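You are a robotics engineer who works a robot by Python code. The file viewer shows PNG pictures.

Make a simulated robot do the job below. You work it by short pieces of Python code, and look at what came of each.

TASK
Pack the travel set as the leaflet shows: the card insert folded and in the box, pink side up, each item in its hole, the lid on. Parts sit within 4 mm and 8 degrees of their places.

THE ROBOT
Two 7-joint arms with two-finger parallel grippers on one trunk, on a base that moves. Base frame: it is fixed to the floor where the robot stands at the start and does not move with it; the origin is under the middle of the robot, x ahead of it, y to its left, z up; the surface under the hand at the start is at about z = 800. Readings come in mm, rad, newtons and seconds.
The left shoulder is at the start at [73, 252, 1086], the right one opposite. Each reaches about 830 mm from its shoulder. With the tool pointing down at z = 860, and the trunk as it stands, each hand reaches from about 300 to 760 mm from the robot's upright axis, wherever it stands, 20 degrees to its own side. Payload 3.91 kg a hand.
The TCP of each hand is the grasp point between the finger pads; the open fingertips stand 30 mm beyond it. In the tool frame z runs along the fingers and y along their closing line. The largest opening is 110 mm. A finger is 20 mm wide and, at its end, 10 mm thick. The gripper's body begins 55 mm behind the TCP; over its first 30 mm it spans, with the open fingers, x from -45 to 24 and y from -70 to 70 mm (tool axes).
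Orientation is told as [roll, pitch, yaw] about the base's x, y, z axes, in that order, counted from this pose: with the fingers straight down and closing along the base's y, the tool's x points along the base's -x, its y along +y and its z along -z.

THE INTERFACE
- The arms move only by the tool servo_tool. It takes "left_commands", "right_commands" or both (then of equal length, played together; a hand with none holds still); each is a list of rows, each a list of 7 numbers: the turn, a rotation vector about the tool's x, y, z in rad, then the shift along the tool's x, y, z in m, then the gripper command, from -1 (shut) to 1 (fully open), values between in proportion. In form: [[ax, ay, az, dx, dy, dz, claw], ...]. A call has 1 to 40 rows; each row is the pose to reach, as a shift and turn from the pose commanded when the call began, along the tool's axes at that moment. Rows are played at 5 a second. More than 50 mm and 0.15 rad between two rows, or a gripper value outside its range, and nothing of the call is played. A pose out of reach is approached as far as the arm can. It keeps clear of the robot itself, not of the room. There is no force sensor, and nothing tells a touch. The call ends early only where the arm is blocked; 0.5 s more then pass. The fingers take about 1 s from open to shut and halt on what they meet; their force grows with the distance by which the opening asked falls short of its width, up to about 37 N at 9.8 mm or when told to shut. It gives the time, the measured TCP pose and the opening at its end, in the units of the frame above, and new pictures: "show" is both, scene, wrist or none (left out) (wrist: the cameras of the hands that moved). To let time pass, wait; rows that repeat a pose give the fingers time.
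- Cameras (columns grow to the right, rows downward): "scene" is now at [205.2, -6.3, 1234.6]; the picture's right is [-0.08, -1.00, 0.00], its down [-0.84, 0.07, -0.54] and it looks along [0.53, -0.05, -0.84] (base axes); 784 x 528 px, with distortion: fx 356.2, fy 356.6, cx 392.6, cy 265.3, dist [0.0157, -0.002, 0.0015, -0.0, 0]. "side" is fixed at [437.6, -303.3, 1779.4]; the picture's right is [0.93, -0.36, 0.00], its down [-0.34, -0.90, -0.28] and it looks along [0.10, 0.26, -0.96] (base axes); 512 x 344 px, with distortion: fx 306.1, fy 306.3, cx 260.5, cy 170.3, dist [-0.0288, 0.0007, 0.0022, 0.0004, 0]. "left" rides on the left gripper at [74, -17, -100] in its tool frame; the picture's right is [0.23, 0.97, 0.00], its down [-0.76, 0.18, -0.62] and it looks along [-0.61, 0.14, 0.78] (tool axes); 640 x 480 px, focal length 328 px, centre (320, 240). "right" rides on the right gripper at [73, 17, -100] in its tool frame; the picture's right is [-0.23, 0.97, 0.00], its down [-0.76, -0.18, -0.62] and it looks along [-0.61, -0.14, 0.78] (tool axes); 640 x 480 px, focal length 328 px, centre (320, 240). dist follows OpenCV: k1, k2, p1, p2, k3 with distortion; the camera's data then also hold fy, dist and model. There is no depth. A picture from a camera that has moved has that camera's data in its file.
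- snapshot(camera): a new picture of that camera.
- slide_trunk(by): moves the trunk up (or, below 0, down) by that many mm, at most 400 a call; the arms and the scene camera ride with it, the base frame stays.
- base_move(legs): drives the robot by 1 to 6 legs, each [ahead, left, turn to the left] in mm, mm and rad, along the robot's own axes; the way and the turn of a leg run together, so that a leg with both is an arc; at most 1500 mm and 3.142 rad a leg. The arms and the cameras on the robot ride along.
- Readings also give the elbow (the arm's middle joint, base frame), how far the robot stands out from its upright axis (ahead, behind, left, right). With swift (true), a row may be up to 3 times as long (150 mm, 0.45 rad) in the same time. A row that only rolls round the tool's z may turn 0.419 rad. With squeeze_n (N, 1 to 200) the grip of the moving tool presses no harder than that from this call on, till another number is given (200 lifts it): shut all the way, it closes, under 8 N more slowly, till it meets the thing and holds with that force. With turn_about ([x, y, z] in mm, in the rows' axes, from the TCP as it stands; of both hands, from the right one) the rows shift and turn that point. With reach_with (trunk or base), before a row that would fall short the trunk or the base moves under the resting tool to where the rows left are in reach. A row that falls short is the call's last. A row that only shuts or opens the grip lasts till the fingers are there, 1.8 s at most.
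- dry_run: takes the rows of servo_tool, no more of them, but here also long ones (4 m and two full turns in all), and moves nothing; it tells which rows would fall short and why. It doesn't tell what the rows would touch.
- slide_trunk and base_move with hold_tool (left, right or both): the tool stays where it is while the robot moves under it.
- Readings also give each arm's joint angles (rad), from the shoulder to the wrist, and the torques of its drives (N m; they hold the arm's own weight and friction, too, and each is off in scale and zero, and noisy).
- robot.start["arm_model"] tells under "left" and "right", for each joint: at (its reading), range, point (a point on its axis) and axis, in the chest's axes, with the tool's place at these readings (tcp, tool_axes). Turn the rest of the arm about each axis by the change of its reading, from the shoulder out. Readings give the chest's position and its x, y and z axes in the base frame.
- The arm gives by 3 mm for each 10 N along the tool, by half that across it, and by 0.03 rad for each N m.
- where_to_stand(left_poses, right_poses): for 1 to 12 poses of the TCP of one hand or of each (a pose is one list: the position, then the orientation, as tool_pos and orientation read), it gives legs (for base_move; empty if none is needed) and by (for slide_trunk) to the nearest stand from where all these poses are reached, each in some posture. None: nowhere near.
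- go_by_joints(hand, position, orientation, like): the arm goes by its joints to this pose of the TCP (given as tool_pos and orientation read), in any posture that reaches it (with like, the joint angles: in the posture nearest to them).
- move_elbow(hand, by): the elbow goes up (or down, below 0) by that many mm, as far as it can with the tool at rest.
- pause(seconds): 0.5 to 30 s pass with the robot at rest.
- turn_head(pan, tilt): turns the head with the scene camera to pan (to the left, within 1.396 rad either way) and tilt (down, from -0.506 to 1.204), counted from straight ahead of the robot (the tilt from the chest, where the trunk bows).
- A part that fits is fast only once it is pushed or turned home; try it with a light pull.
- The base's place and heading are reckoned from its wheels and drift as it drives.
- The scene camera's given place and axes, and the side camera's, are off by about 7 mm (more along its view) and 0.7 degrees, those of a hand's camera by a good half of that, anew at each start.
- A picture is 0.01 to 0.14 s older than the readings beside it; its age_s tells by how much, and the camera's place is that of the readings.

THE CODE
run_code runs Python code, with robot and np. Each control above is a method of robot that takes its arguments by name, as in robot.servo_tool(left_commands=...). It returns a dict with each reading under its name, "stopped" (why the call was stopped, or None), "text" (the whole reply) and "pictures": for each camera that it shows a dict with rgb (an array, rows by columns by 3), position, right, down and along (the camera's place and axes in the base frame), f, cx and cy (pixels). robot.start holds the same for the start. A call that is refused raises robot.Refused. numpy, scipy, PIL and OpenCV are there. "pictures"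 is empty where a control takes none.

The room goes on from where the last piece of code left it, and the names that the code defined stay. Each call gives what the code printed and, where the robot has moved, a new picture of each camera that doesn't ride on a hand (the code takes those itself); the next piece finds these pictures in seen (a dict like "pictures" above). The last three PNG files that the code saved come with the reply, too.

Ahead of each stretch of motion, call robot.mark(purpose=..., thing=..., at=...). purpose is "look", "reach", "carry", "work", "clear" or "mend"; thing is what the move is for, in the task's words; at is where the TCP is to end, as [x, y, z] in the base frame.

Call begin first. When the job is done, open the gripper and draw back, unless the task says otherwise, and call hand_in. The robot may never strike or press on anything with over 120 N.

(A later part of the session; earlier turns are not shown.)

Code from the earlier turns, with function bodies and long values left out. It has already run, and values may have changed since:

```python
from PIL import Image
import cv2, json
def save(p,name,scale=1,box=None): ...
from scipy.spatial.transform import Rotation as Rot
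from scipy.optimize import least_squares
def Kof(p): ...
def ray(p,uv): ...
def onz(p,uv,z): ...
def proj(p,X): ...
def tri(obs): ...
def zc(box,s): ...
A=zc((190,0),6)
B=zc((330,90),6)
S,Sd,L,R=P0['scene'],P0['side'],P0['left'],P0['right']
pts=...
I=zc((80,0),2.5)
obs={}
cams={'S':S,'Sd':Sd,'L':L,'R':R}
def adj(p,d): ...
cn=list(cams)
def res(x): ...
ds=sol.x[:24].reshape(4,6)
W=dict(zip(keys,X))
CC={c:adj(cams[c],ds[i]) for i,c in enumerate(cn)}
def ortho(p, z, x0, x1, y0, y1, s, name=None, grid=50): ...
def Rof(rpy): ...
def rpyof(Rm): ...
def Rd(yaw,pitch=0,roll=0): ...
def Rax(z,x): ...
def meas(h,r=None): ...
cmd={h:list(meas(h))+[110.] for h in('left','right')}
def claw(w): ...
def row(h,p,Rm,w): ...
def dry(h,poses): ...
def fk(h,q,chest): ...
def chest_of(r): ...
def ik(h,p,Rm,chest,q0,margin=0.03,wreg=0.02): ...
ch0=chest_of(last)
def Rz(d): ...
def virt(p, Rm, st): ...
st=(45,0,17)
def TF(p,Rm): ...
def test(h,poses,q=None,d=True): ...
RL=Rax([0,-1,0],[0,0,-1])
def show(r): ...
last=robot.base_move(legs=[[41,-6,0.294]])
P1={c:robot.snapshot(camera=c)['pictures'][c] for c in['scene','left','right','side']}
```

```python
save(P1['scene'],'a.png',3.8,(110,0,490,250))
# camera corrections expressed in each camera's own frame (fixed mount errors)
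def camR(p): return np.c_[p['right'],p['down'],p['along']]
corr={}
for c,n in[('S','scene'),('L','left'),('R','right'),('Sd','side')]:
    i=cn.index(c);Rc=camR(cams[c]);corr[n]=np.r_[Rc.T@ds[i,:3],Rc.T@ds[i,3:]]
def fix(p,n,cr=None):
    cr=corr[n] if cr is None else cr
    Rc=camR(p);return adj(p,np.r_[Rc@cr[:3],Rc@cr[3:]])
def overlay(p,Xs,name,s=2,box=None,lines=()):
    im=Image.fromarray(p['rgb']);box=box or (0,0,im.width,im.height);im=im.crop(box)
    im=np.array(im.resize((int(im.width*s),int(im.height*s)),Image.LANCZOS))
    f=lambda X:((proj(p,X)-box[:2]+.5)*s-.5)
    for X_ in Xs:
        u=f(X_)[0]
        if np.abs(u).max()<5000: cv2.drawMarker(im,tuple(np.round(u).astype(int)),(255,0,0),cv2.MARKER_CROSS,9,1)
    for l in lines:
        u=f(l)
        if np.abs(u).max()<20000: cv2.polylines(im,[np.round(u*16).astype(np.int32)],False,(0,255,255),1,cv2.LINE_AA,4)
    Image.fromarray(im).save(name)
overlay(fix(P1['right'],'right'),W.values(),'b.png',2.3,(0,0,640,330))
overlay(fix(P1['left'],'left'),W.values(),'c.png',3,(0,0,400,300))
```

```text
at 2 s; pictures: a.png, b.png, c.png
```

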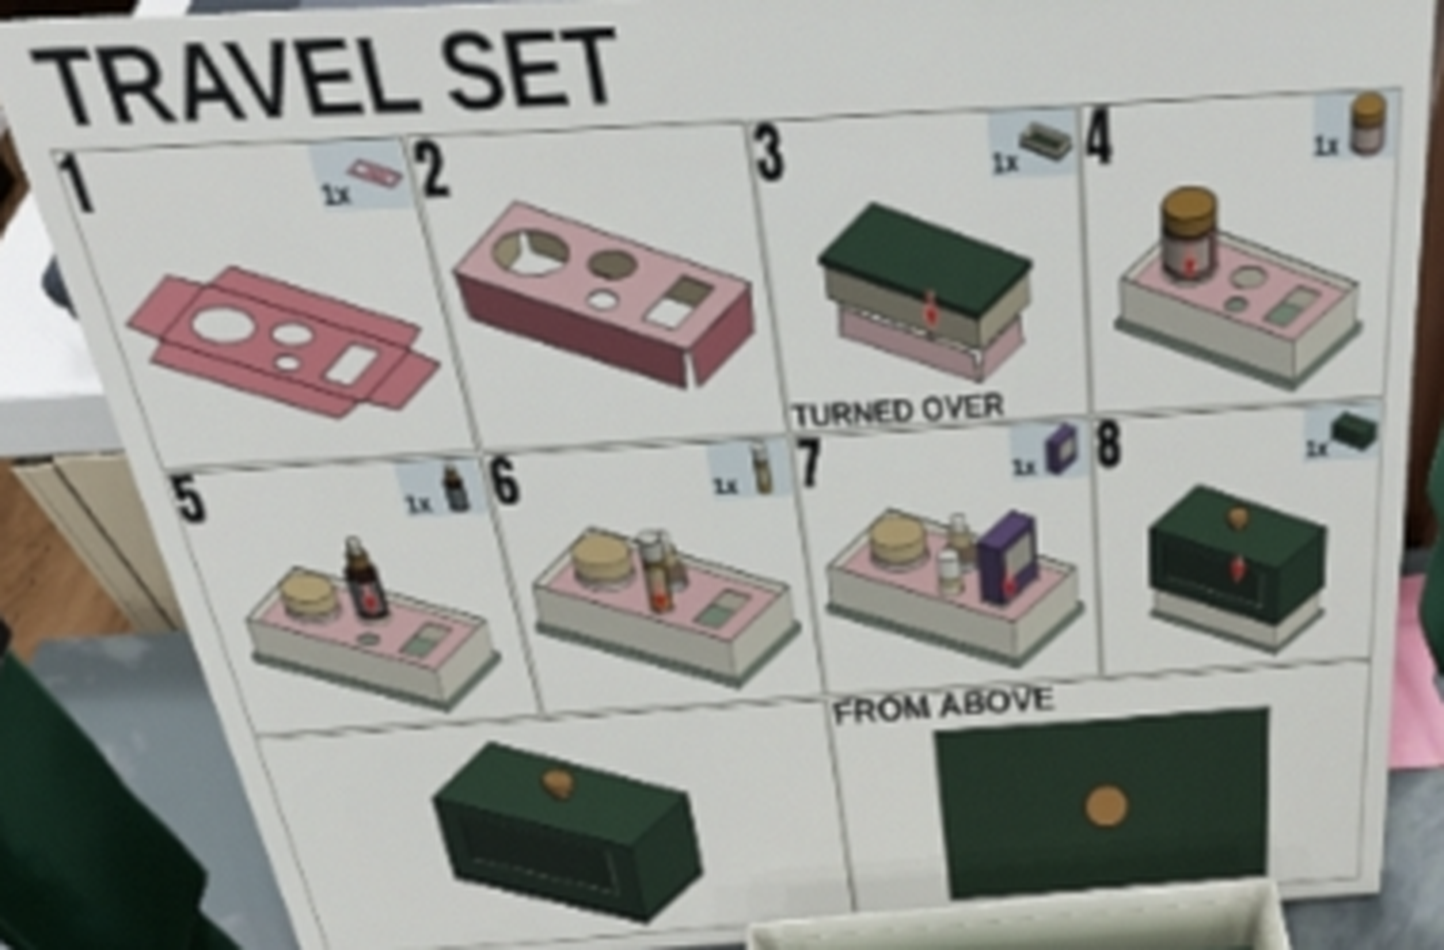

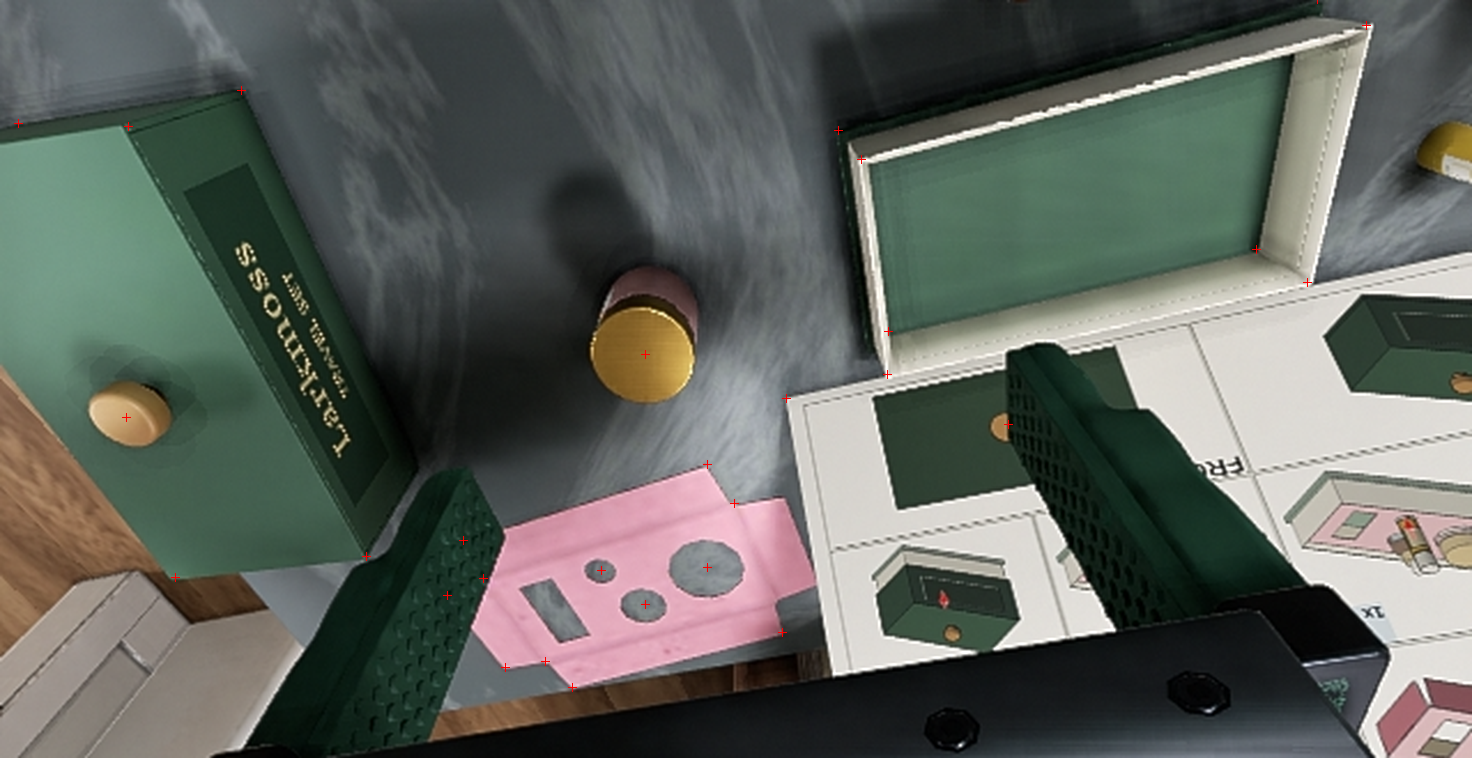

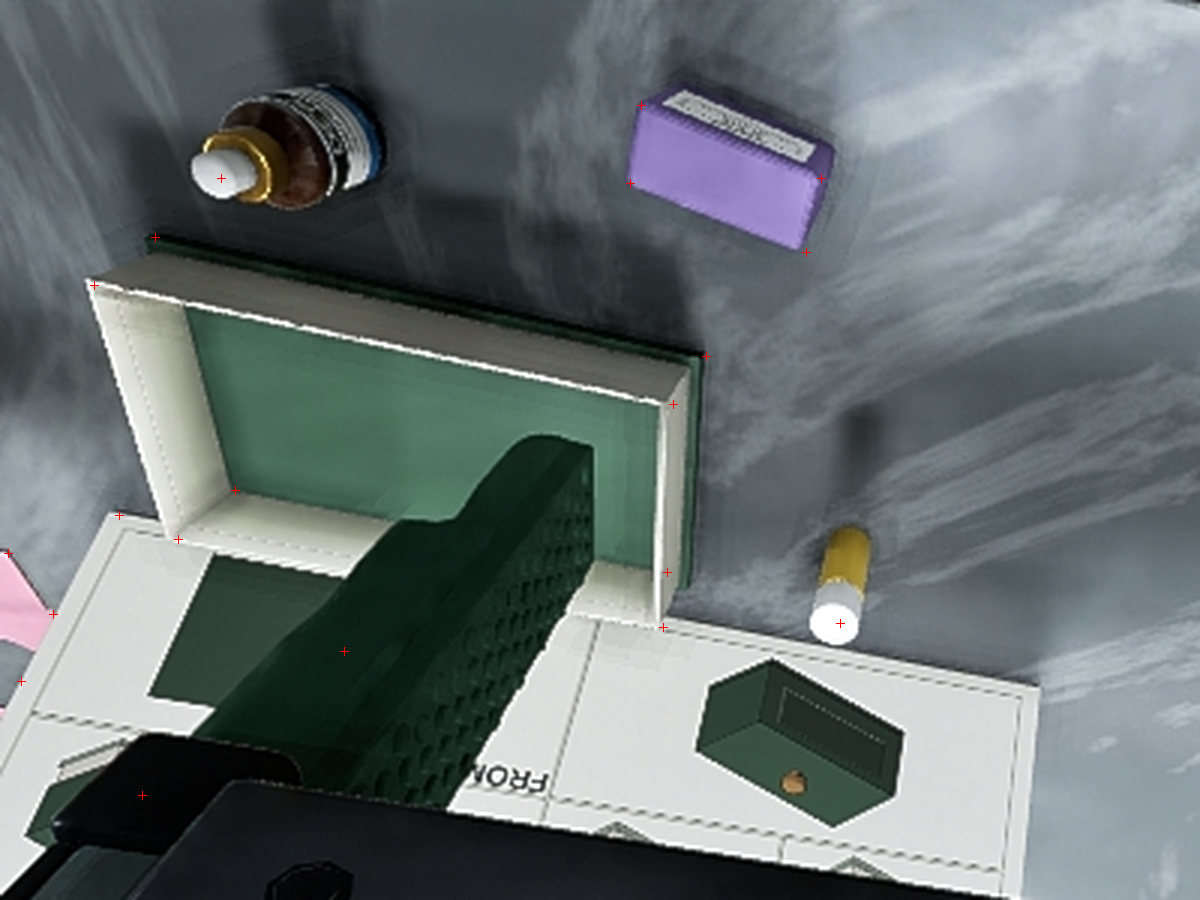

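```python
from scipy.interpolate import PchipInterpolator
def sync(h,w=None):
    p,Rm=meas(h);cmd[h]=[p,Rm,cmd[h][2] if w is None else w]
def plan(h,wps,v=42,wv=0.13,n=None,ease=True):
    # wps: list of (p,R,w); None keeps previous
    ps=[np.array(cmd[h][0],float)];Rs=[cmd[h][1]];ws=[cmd[h][2]]
    for p,Rm,w in wps:
        ps.append(ps[-1] if p is None else np.array(p,float));Rs.append(Rs[-1] if Rm is None else Rm);ws.append(ws[-1] if w is None else w)
    rv=[Rot.from_matrix(Rs[i+1]@Rs[i].T).as_rotvec() for i in range(len(Rs)-1)]
    seg=[max(np.linalg.norm(ps[i+1]-ps[i])/v,np.linalg.norm(rv[i])/wv,abs(ws[i+1]-ws[i])/25,.05) for i in range(len(rv))]
    T=np.r_[0,np.cumsum(seg)]
    sp=PchipInterpolator(T,np.array(ps))
    def at(t):
        i=min(np.searchsorted(T,t,side='right')-1,len(rv)-1);s=(t-T[i])/seg[i]
        return sp(t),Rot.from_rotvec(rv[i]*s).as_matrix()@Rs[i],ws[i]+(ws[i+1]-ws[i])*s
    N=n or max(2,int(np.ceil(T[-1]+(2 if ease else 0))))
    while True:
        u=np.arange(1,N+1)/N
        if ease:
            a=min(.5,2/N);vv=1/(1-a)
            u=np.where(u<a,vv*u*u/(2*a),np.where(u>1-a,1-vv*(1-u)**2/(2*a),vv*(u-a/2)))
        out=[at(min(t,1)*T[-1]) for t in u];pv=[(ps[0],Rs[0],0)]+out
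        if all(np.linalg.norm(b[0]-a_[0])<49 and Rot.from_matrix(b[1]@a_[1].T).magnitude()<.147 for a_,b in zip(pv,pv[1:])): return out
        N+=1
def play(show_=True,**kw):
    global last
    tr={h:kw.pop(h) for h in('left','right') if h in kw}
    N=max(len(t) for t in tr.values())
    tr={h:list(t)+[t[-1]]*(N-len(t)) for h,t in tr.items()}
    for k in range(0,N,40):
        last=robot.servo_tool(**{h+'_commands':[row(h,*x) for x in t[k:k+40]] for h,t in tr.items()},**kw)
        for h,t in tr.items(): cmd[h]=list(t[k:k+40][-1])
        if last['stopped']: print('STOPPED',last['stopped'],last['text']);break
    if show_:
        for h in tr:
            p,Rm=meas(h);print(h,'N',N,'t',last['t'],p,np.degrees(last[h+'_orientation']),'w',last[h+'_width'],'err',p-cmd[h][0],np.degrees(Rot.from_matrix(Rm@cmd[h][1].T).as_rotvec()),'q',np.array(last[h+'_joint angles']))
    return last
def chk(h,tr):
    idx=np.unique(np.linspace(0,len(tr)-1,min(40,len(tr))).round().astype(int))
    print(robot.dry_run(**{h+'_commands':[row(h,*tr[i]) for i in idx]})['text'])
def snap(c): return robot.snapshot(camera=c)['pictures'][c]
sync('left');sync('right')
tr=plan('right',[([610,-115,990],Rd(21),100),([749.6,-102.5,880],Rd(23.5),94)])
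chk('right',tr)
print(onz(CC['Sd'],(1195/3,395/3),900),onz(CC['Sd'],(995/3,180/3),900))
```

```text
every row is in reach
[ 973.43 -108.08  900.  ] [886.73 200.06 900.  ]
at 2 s; pictures: scene, side
```

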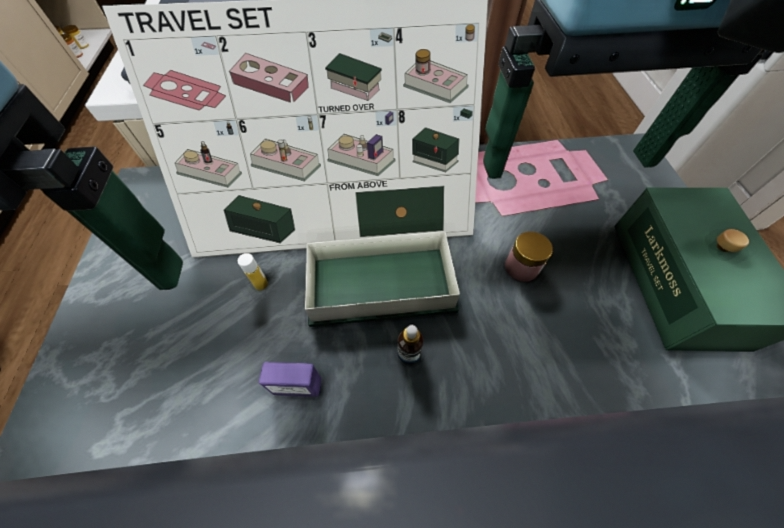

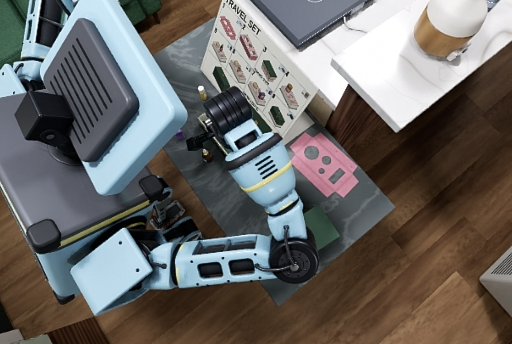

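```python
robot.mark(purpose='reach',thing='card insert',at=[749.6,-102.5,818])
tr=plan('right',[([610,-115,990],Rd(21),100),([745,-103,885],Rd(23.5),94),([749.6,-102.5,850],Rd(23.5),94)])
play(right=tr)
P2=snap('right');r2=last
overlay(fix(P2,'right'),W.values(),'a.png',2.3,(0,0,640,400))
```

```text
right N 12 t 4.7 [ 748.5 -102.2  849.4] [-0.11  0.34 23.43] w 93.5 err [-1.1  0.3 -0.6] [-0.24  0.27 -0.07] q [ 2.03  0.6  -1.57  1.07 -1.6   1.5  -2.79]
at 5 s; pictures: scene, side, a.png
```

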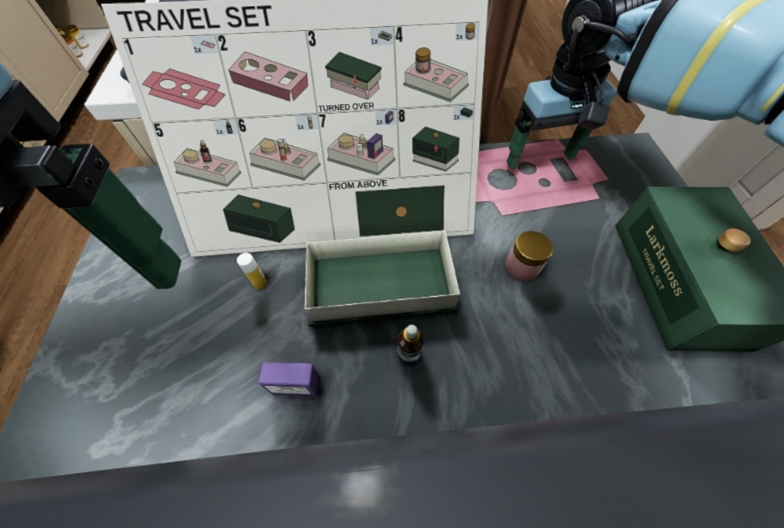

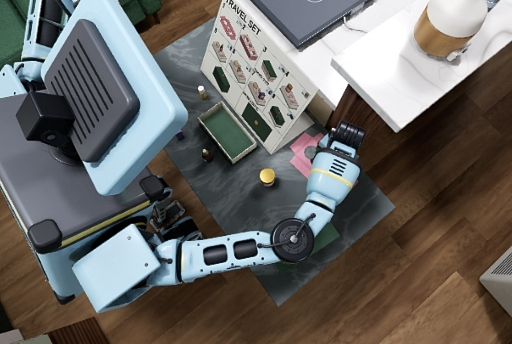

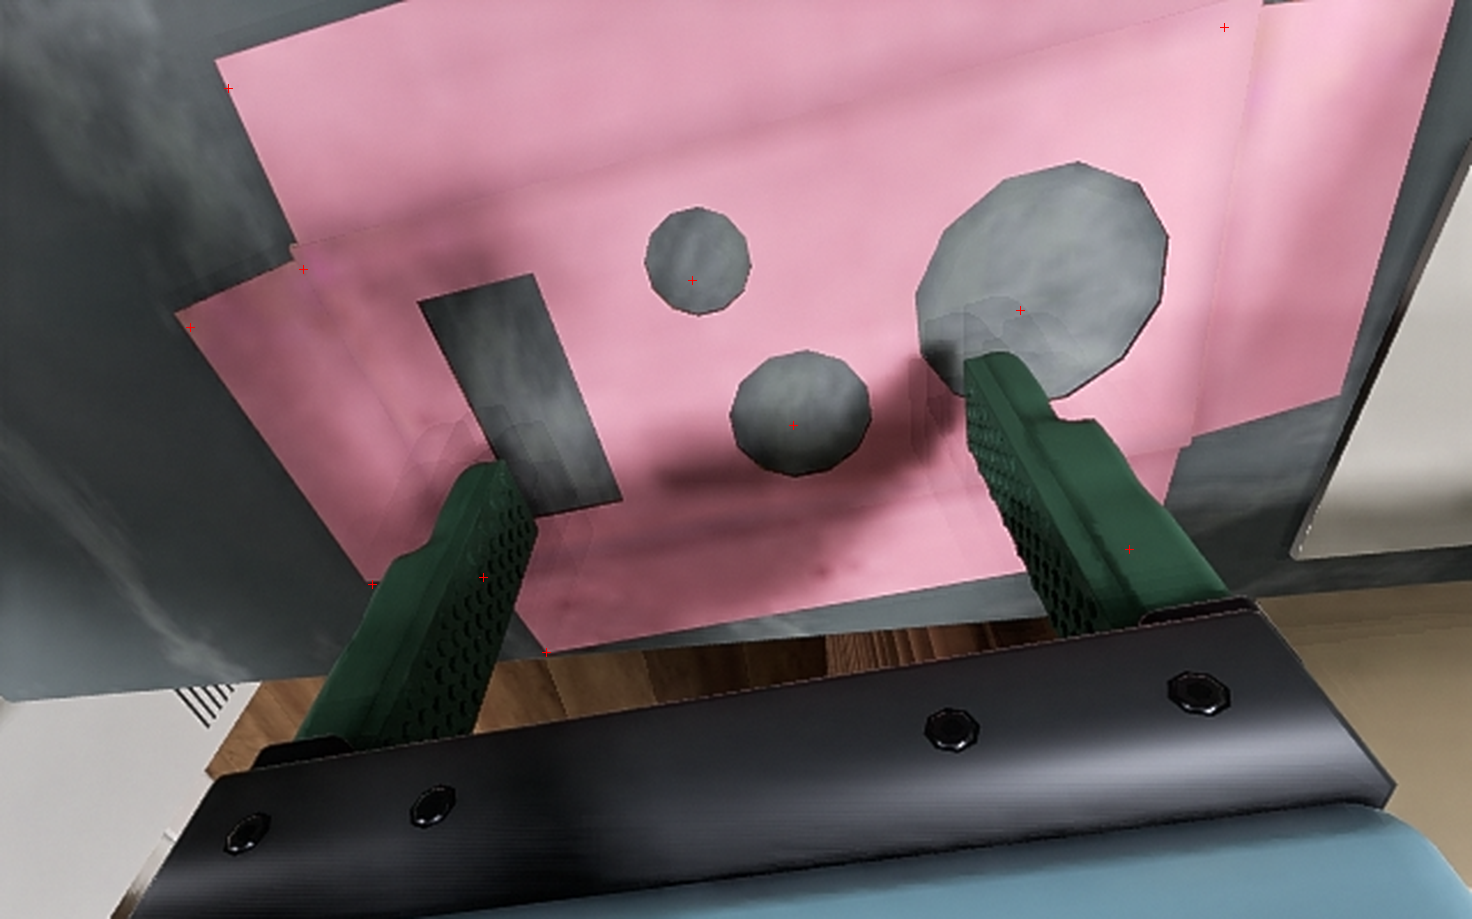

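```python
P2=snap('right')
save(P2,'a.png',5,(60,10,340,300));save(P2,'b.png',5,(360,0,640,280))
print({k:v for k,v in P2.items() if k!='rgb'})
```

```text
{'position': array([ 674.5, -116.4,  948.9]), 'right': array([-0.18,  0.98, -0.  ]), 'down': array([0.77, 0.14, 0.62]), 'along': array([ 0.61,  0.11, -0.78]), 'f': 328.1, 'cx': 320.0, 'cy': 240.0, 'age_s': 0.042}
at 5 s; pictures: a.png, b.png
```

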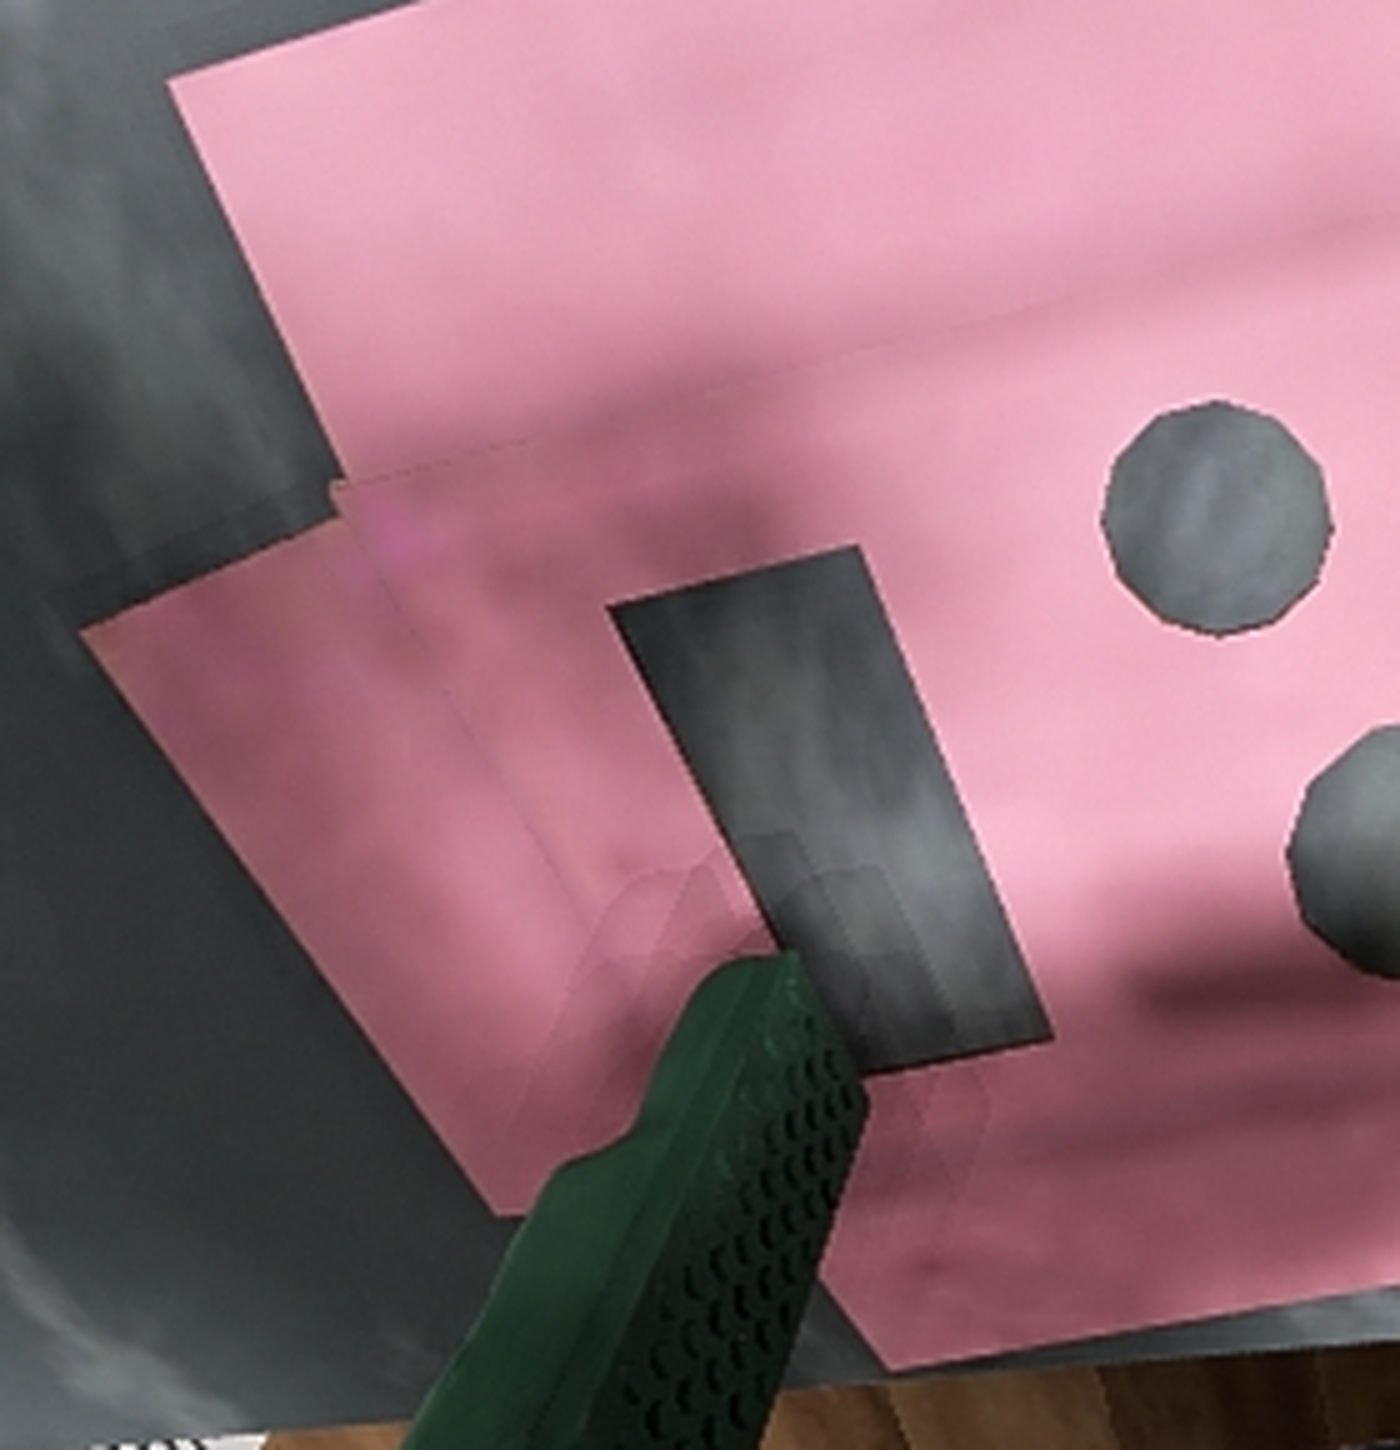

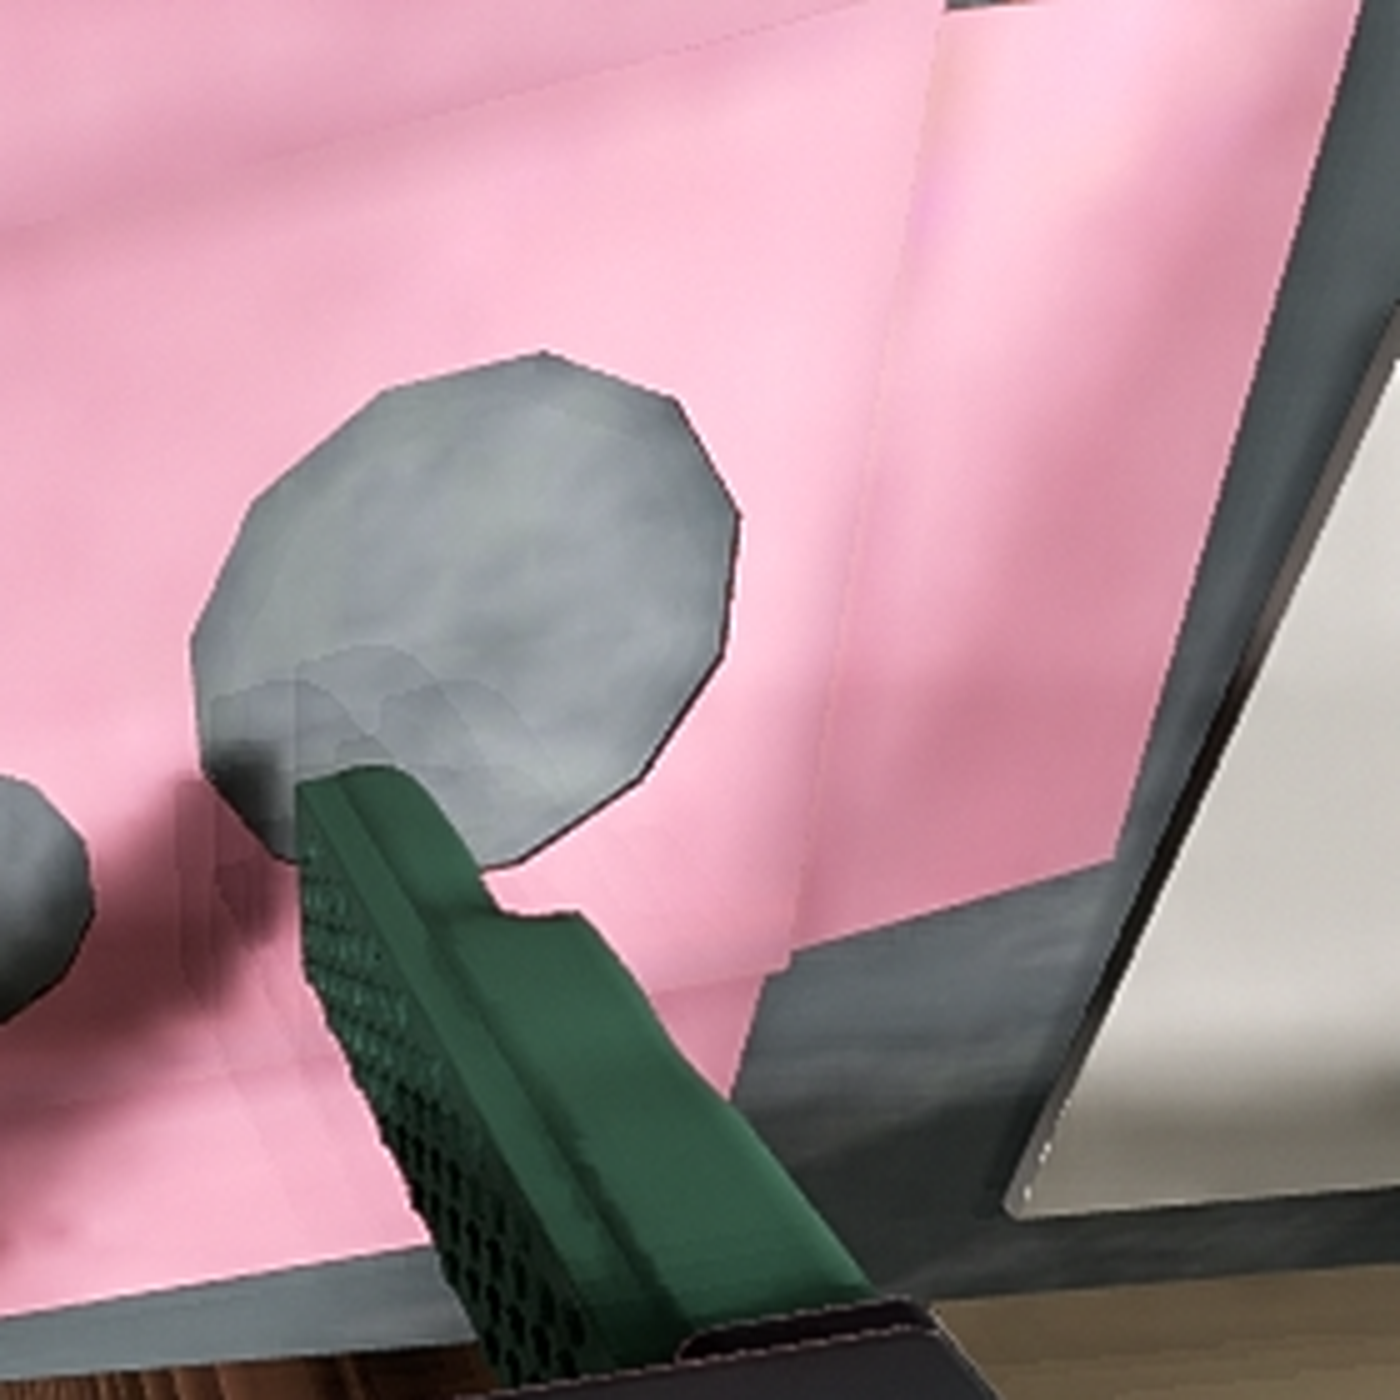

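```python
a_=zc((60,10),5);b_=zc((360,0),5);o_=zc((0,0),2.3);l_=zc((0,0),3)
PIC={'S':('scene',S,0),'Sd':('side',Sd,0),'L':('left',L,0),'R':('right',R,0),'R1':('right',P1['right'],1),'L1':('left',P1['left'],1),'R2':('right',P2,1)}
def add(c,d):
    for k,uv in d.items(): obs.setdefault(k,[]);obs[k]=[o for o in obs[k] if o[0]!=c]+[(c,uv)]
add('R2',{'nearflap_R':a_(166,80),'Rflap_N':a_(78,631),'Rflap_F':a_(497,1218),'farflap_R':a_(893,1372),'small':a_(1218,521),'rect_NR':a_(606,605),'rect_NL':a_(861,544),'rect_FL':a_(1056,1040),'Lflap_F':b_(1115,859),'mid':o_(801,416),'big':b_(462,633)})
add('R1',{'box_NL':o_(1372,26),'box_FL':o_(1309,285),'box_NR':o_(861,161),'leaf_R':o_(784,398),'jartop':o_(643,354),'nearflap_L':o_(708,465),'big':o_(706,568),'small':o_(599,571),'mid':o_(644,605),'farflap_L':o_(783,633),'farflap_R':o_(571,688),'Rflap_F':o_(505,668),'lid_NL':o_(128,127),'lidb_NL':o_(241,90),'lid_FL':o_(365,557),'lid_FR':o_(172,578),'rect_NR':o_(519,587),'rect_NL':o_(553,579),'rect_FL':o_(590,635)})
add('L1',{'box_NR':l_(87,281),'box_FL':l_(659,622),'box_FR':l_(175,541),'boxb_NL':l_(704,354),'leaf_R':l_(113,511),'tubetop':l_(835,623)})
add('Sd',{'rect_NR':A(863,1104),'rect_NL':A(831,1077),'rect_FL':A(903,1007),'Lflap_F':A(692,793)})
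add('S',{'rect_NR':B(733,315),'rect_NL':B(667,338),'rect_FL':B(571,235)})
# fingertip corners: (camera, picture, tool pose, width, uv list for (x,y sign))
tips=[('right',P2,meas('right',r2),93.5,{(10,-1):a_(797,951),(-10,-1):a_(869,1105),(10,1):b_(296,783),(-10,1):b_(303,968)}),
      ('right',R,meas('right',robot.start),110,{(10,-1):I(305,510),(-10,-1):I(350,581),(10,1):I(894,383),(-10,1):I(897,466)})]
CN=['scene','side','left','right']
def BA(ztouch=None):
    global corr,W,ZT,PC,drift
    keys=[k for k in obs if len(obs[k])>1];pn=list(PIC)
    X0=np.array([tri([(PIC[c][1],uv) for c,uv in obs[k]])[0] for k in keys])
    flat=[i for i,k in enumerate(keys) if (k in pts and k!='jartop') or k[:4] in('rect','Lfla') or k in('table_NR','leaf_R','lidb_NL','lidb_NR')]
    nP=len(pn);o1=24;o2=o1+6*nP;o3=o2+3
    def camsof(x):
        cr=dict(zip(CN,x[:24].reshape(4,6)));cc={}
        for i,c in enumerate(pn):
            n,p,mv=PIC[c];q=adj(fix(p,n,cr[n]),x[o1+6*i:o1+6*i+6])
            if not mv:
                d=x[o2:o3];q=adj(q,np.r_[d[0]-d[2]*q['position'][1],d[1]+d[2]*q['position'][0],0,0,0,d[2]])
            cc[c]=q
        return cr,cc
    byc={c:[(i,uv) for i,k in enumerate(keys) for c2,uv in obs[k] if c2==c] for c in pn}
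    def res(x):
        cr,cc=camsof(x);X=x[o3+1:].reshape(-1,3);r=[]
        for c in pn:
            if byc[c]: r+=list(((proj(cc[c],X[[i for i,_ in byc[c]]])-np.array([uv for _,uv in byc[c]]))/.5).ravel())
        for n in CN:
            s=1 if n in('scene','side') else .55
            r+=list(cr[n][:3]/(np.array([4,4,7])*s))+list(cr[n][3:]/(0.008*s))
        r+=list((x[o1:o2].reshape(-1,6)/[.5,.5,.5,.0015,.0015,.0015]).ravel())+list(x[o2:o3]/[2,2,.004])
        for n,p,(tp,tR),w,d in tips:
            q=fix(p,n,cr[n])
            for (xx,sg),uv in d.items(): r+=list((proj(q,tp+tR@[xx,sg*w/2,30])[0]-uv)/1.5)
        r+=list((X[flat,2]-x[o3])/0.5)
        if ztouch: r.append((x[o3]-ztouch)/.3)
        return np.array(r)
    sol=least_squares(res,np.r_[np.zeros(o3),795,X0.ravel()],loss='soft_l1',x_scale='jac')
    corr,PC=camsof(sol.x);ZT=sol.x[o3];W=dict(zip(keys,sol.x[o3+1:].reshape(-1,3)));drift=sol.x[o2:o3]
    for n in CN: print(n,corr[n]*[1,1,1,57.3,57.3,57.3])
    print('ZT',ZT,'drift',drift*[1,1,57.3],'rms',np.sqrt(np.mean(sol.fun**2)))
    for k in keys: print(k,W[k],[round(float(np.linalg.norm(proj(PC[c],W[k])[0]-uv)),1) for c,uv in obs[k]])
    for n,p,(tp,tR),w,d in tips:
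        print([ (proj(fix(p,n),tp+tR@[xx,sg*w/2,30])[0]-uv).round(1) for (xx,sg),uv in d.items()])
BA()
```

```text
scene [ 0.07  0.46 -6.49 -0.26  0.47  0.51]
side [ 0.31  0.3  12.04 -0.15 -0.32  0.07]
left [ 0.07 -1.26 -3.    0.05 -0.11  0.05]
right [ 1.18 -1.49 -7.76 -0.18  0.04  0.12]
ZT 799.0697151008367 drift [ 0.3  -0.07 -0.04] rms 0.6221987547654755
nearflap_L [631.29 -47.4  799.06] [0.3, 0.2, 0.3, 0.4]
nearflap_R [ 698.76 -202.56  798.93] [0.3, 0.3, 0.5, 0.1]
cornerNL [658.35 -29.99 799.11] [0.4, 0.3, 0.5]
cornerNR [ 729.76 -195.09  799.16] [0.5, 0.2, 0.2]
Rflap_N [ 747.53 -221.86  799.11] [0.4, 0.3, 0.1, 0.1]
Rflap_F [ 817.94 -191.43  799.11] [0.4, 0.4, 0.1, 0.3]
cornerFR [ 809.54 -160.8   799.05] [0.6, 0.3]
farflap_R [ 837.05 -142.41  799.13] [0.2, 0.4, 0.3, 0.6]
farflap_L [768.56  11.72 799.  ] [0.4, 0.3, 0.2]
big [711.31 -45.03 799.05] [0.4, 0.6, 0.2, 0.2, 0.0]
small [ 717.95 -115.28  799.12] [0.1, 0.2, 0.1, 0.0, 0.6]
mid [747.98 -86.92 798.94] [0.1, 0.2, 0.1, 0.3]
jartop [539.11 -78.85 852.64] [0.2, 0.5, 0.2, 0.3, 0.4]
box_NL [396.97 192.84 841.8 ] [0.7, 0.4, 0.1, 0.2]
box_FL [491.69 221.64 840.89] [0.1, 0.2, 0.1, 0.4, 1.2]
box_FR [549.94  39.72 839.22] [0.5, 0.1, 0.7, 2.4, 0.6]
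box_NR [453.65  10.09 843.07] [0.1, 0.7, 0.1, 0.1, 0.2]
boxb_NL [391.62 195.22 800.12] [1.0, 0.4, 0.2]
boxb_NR [450.66   4.71 800.87] [0.4, 0.1, 0.2]
boxfloor_FL [487.67 213.9  807.74] [0.3, 0.2, 0.3]
boxfloor_FR [539.63  43.05 808.16] [0.4, 0.3]
tubetop [439.93 281.94 861.41] [0.4, 0.1, 0.3, 0.4]
droptop [383.08  60.08 873.07] [0.6, 0.4, 0.4]
soapNL [301.84 209.68 851.96] [0.6, 0.6, 0.3]
soapNR [310.71 155.5  852.07] [1.3, 0.5, 0.2]
soapFR [332.15 159.47 852.42] [0.6, 0.4, 0.4]
soapFL [323.78 214.31 850.2 ] [0.2, 0.3, 0.3]
leaf_R [584.46  -5.2  799.14] [0.5, 0.7, 0.6, 0.0]
knob [ 557.65 -290.21  902.65] [0.2, 0.1, 0.1]
lid_NL [ 452.01 -257.44  880.11] [0.3, 0.1, 0.1]
lid_NR [ 469.83 -360.66  883.72] [0.2, 1.0, 0.4]
lid_FR [ 664.92 -324.26  882.95] [0.3, 0.0, 0.2]
lid_FL [ 643.76 -219.63  883.75] [0.1, 0.0, 0.0]
lidb_NL [ 451.09 -258.37  799.14] [0.4, 0.2, 0.0]
lidb_NR [ 470.2  -362.69  799.06] [0.3, 0.2]
table_NR [ 431.43 -447.2   798.88] [0.7, 0.6, 0.1]
leafknob [572.14 106.19 840.72] [0.0, 0.2, 0.1, 0.2]
rect_NR [ 735.96 -171.48  799.09] [0.3, 0.3, 0.7, 0.6]
rect_NL [ 725.93 -147.71  799.18] [0.2, 0.7, 0.6, 0.3]
rect_FL [ 778.88 -125.26  799.01] [0.3, 0.3, 0.8, 0.4]
Lflap_F [721.38  31.31 799.09] [0.0, 0.2]
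[array([-0. , -1.1]), array([1.8, 0.6]), array([-0.5,  0.1]), array([0. , 1.6])]
[array([-0.4, -3.8]), array([-0.8,  0.2]), array([ 0.6, -3.7]), array([-0.1,  2.9])]
at 5 s; pictures: none, as the robot has not moved
```

```python
q2=fix(P2,'right');zt=799.3
rp={k:onz(q2,uv,zt) for k,uv in {'rNR':a_(606,605),'rNL':a_(861,544),'rFL':a_(1056,1040),'dNR':a_(329,484),'dFL':b_(790,968),'nfR':a_(166,80),'ffR':a_(893,1372),'RfN':a_(78,631),'RfF':a_(497,1218),'LfF':b_(1115,859)}.items()}
bigv=np.array([onz(q2,b_(*uv),zt) for uv in[(545,351),(385,392),(253,502),(190,640),(203,770),(278,860),(524,862),(644,780),(726,656),(742,514),(680,398)]])
def circ(P):
    P=np.array(P)[:,:2];A_=np.c_[2*P,np.ones(len(P))];s=np.linalg.lstsq(A_,(P**2).sum(1),rcond=None)[0];return s[:2],np.sqrt(s[2]+s[:2]@s[:2])
cb,rb=circ(bigv);print(cb,rb)
for a,b in[('rNL','rFL'),('nfR','ffR'),('RfN','RfF'),('rNR','rNL')]:
    d=rp[b]-rp[a];print(a,b,np.linalg.norm(d),np.degrees(np.arctan2(d[1],d[0])))
cc_=(rp['dNR']+rp['dFL'])/2;print('centre',cc_)
yawc=23.3
for k,v in rp.items(): print(k,Rz(yawc).T@(v-cc_))
print((bigv-cc_)@Rz(yawc))
# small and mid hole outlines
def hole(p,q,seed,z):
    im=p['rgb'].astype(float);m=((im[...,0]-im[...,1])<20).astype(np.uint8)
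    n,lab=cv2.connectedComponents(m);mm=(lab==lab[int(seed[1]),int(seed[0])]).astype(np.uint8)
    c=max(cv2.findContours(mm,cv2.RETR_EXTERNAL,cv2.CHAIN_APPROX_NONE)[0],key=len)[:,0]
    return circ([onz(q,u.astype(float),z) for u in c])
for sd in[a_(1218,521),o_(801,416)]:
    c,r_=hole(P2,q2,sd,zt);print(Rz(yawc).T@(np.r_[c,zt]-cc_),r_)
```

```text
[712.59 -44.94] 25.605161267834667
rNL rFL 57.517384999024664 23.1710192995417
nfR ffR 150.91200216594513 23.53883624503543
RfN RfF 76.73446658800503 23.361147418252063
rNR rNL 25.919453147383976 112.9915155244143
centre [734.03 -95.21 799.3 ]
rNR [-28.39 -70.95   0.  ]
rNL [-28.25 -45.03   0.  ]
rFL [ 29.27 -45.16   0.  ]
dNR [-44.29 -90.13   0.  ]
dFL [44.29 90.13  0.  ]
nfR [-74.77 -84.56   0.  ]
ffR [ 76.14 -83.93   0.  ]
RfN [ -37.61 -121.71    0.  ]
RfF [  39.13 -121.63    0.  ]
LfF [ 38.2  121.06   0.  ]
[[-24.5   61.37   0.  ]
 [-24.3   48.04   0.  ]
 [-17.69  36.37   0.  ]
 [ -6.4   29.81   0.  ]
 [  7.01  29.99   0.  ]
 [ 18.7   36.77   0.  ]
 [ 24.7   61.57   0.  ]
 [ 18.09  72.9    0.  ]
 [  6.73  79.45   0.  ]
 [ -6.62  79.36   0.  ]
 [-18.01  72.95   0.  ]]
[-22.67 -12.18   0.  ] 9.967635093137497
[16.21  1.8   0.  ] 15.445976644193212
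at 5 s; pictures: none, as the robot has not moved
```

```python
def bias(h):
    p,Rm=meas(h);return cmd[h][0]-p,cmd[h][1]@Rm.T
gp=cc_+Rz(yawc)@[0.3,-6.65,0]
bp,bR=bias('right')
robot.mark(purpose='reach',thing='card insert',at=[gp[0],gp[1],829])
tr=plan('right',[(np.r_[gp[:2],840]+bp,bR@Rd(yawc),87),(np.r_[gp[:2],832.5]+bp,None,85)],v=8)
play(right=tr)
P3=snap('right');r3=last
save(P3,'a.png',3,(120,40,600,330))
print(last['right_joint torques'])
```

```text
right N 5 t 6.4 [ 740.1 -101.2  830.9] [ 0.11 -0.46 23.43] w 85.9 err [ 2.06  0.3  -2.2 ] [ 0.04 -0.11  0.07] q [ 2.02  0.63 -1.61  1.14 -1.6   1.45 -2.74]
[20.97, 1.71, 8.43, 0.58, -0.11, 0.19, -0.04]
at 6 s; pictures: scene, side, a.png
```

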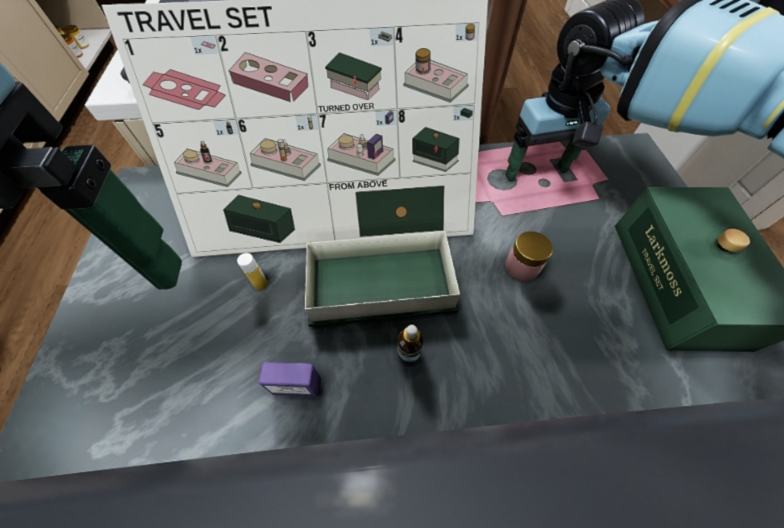

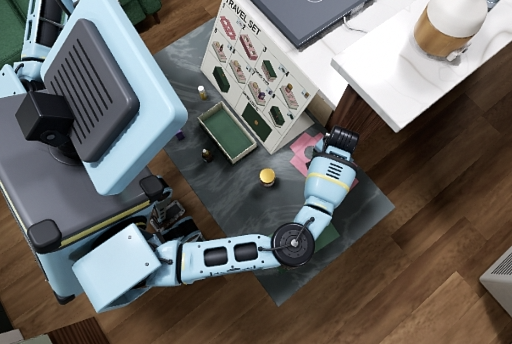

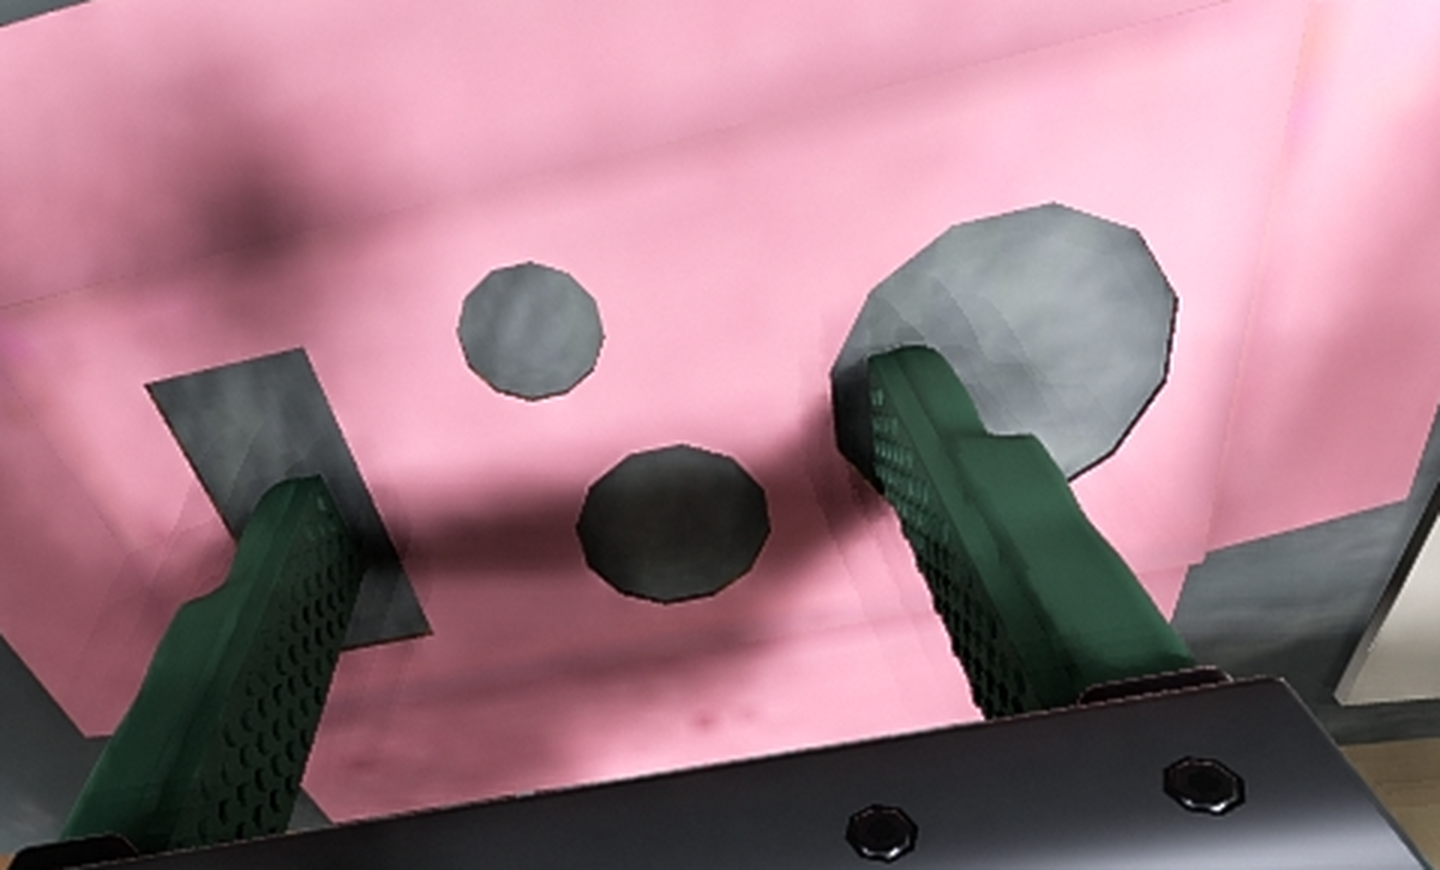

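```python
def look(c):
    global last
    r=robot.snapshot(camera=c)
    if 'left_tool_pos' in r: last=r
    return r['pictures'][c]
r=robot.snapshot(camera='right');print(r['text'])
P3=look('right');r3=last
q3=fix(P3,'right')
c_=zc((120,40),3)
for k,uv,k2 in[('rNR',c_(145,385),0),('rNL',c_(303,347),0),('rFL',c_(433,634),0),('dFL',c_(1204,563),0),('LfF',c_(1405,498),0),('RfF',c_(84,738),0)]:
    print(k,onz(q3,uv,zt),rp[k])
print(circ([onz(q3,c_(*uv),zt) for uv in[(1053,203),(953,226),(870,294),(831,374),(839,449),(1114,452),(1168,379),(1179,299),(1139,231)]]))
```

```text
taken
rNR [ 737.28 -171.54  799.3 ] [ 736.02 -171.61  799.3 ]
rNL [ 726.94 -148.17  799.3 ] [ 725.9  -147.75  799.3 ]
rFL [ 779.41 -125.41  799.3 ] [ 778.78 -125.12  799.3 ]
dFL [740.12   4.51 799.3 ] [739.06   5.09 799.3 ]
LfF [722.12  29.76 799.3 ] [721.23  31.08 799.3 ]
RfF [ 818.87 -191.77  799.3 ] [ 818.08 -191.45  799.3 ]
(array([713.45, -45.37]), np.float64(25.379673581377773))
at 6 s; pictures: none, as the robot has not moved
```

```python
def nudge(h,dp=(0,0,0),drot=(0,0,0),w=None,n=3,**kw):
    p,Rm,_=cmd[h]
    return play(**{h:plan(h,[(p+np.array(dp,float),Rot.from_rotvec(np.radians(drot)).as_matrix()@Rm,w)],n=n)},**kw)
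def rotErr(h,Rt): return np.degrees(Rot.from_matrix(Rt@meas(h)[1].T).as_rotvec())
print(rotErr('right',Rd(yawc)))
nudge('right',(-2.2,-0.3,-3.5),rotErr('right',Rd(yawc))*0.8)
print(cmd['right'][0],last['right_joint torques'])
P4=look('right');save(P4,'a.png',3,(120,40,600,330))
```

```text
[-0.29  0.38 -0.13]
right N 3 t 7.2 [ 736.7 -102.3  830.4] [ 0.11  0.06 23.49] w 85.6 err [ 0.86 -0.5   0.8 ] [0.07 0.07 0.23] q [ 2.01  0.63 -1.61  1.15 -1.6   1.45 -2.74]
[ 735.84 -101.8   829.6 ] [19.17, 1.52, 7.47, 1.35, 0.21, 0.43, 0.12]
at 7 s; pictures: scene, side, a.png
```

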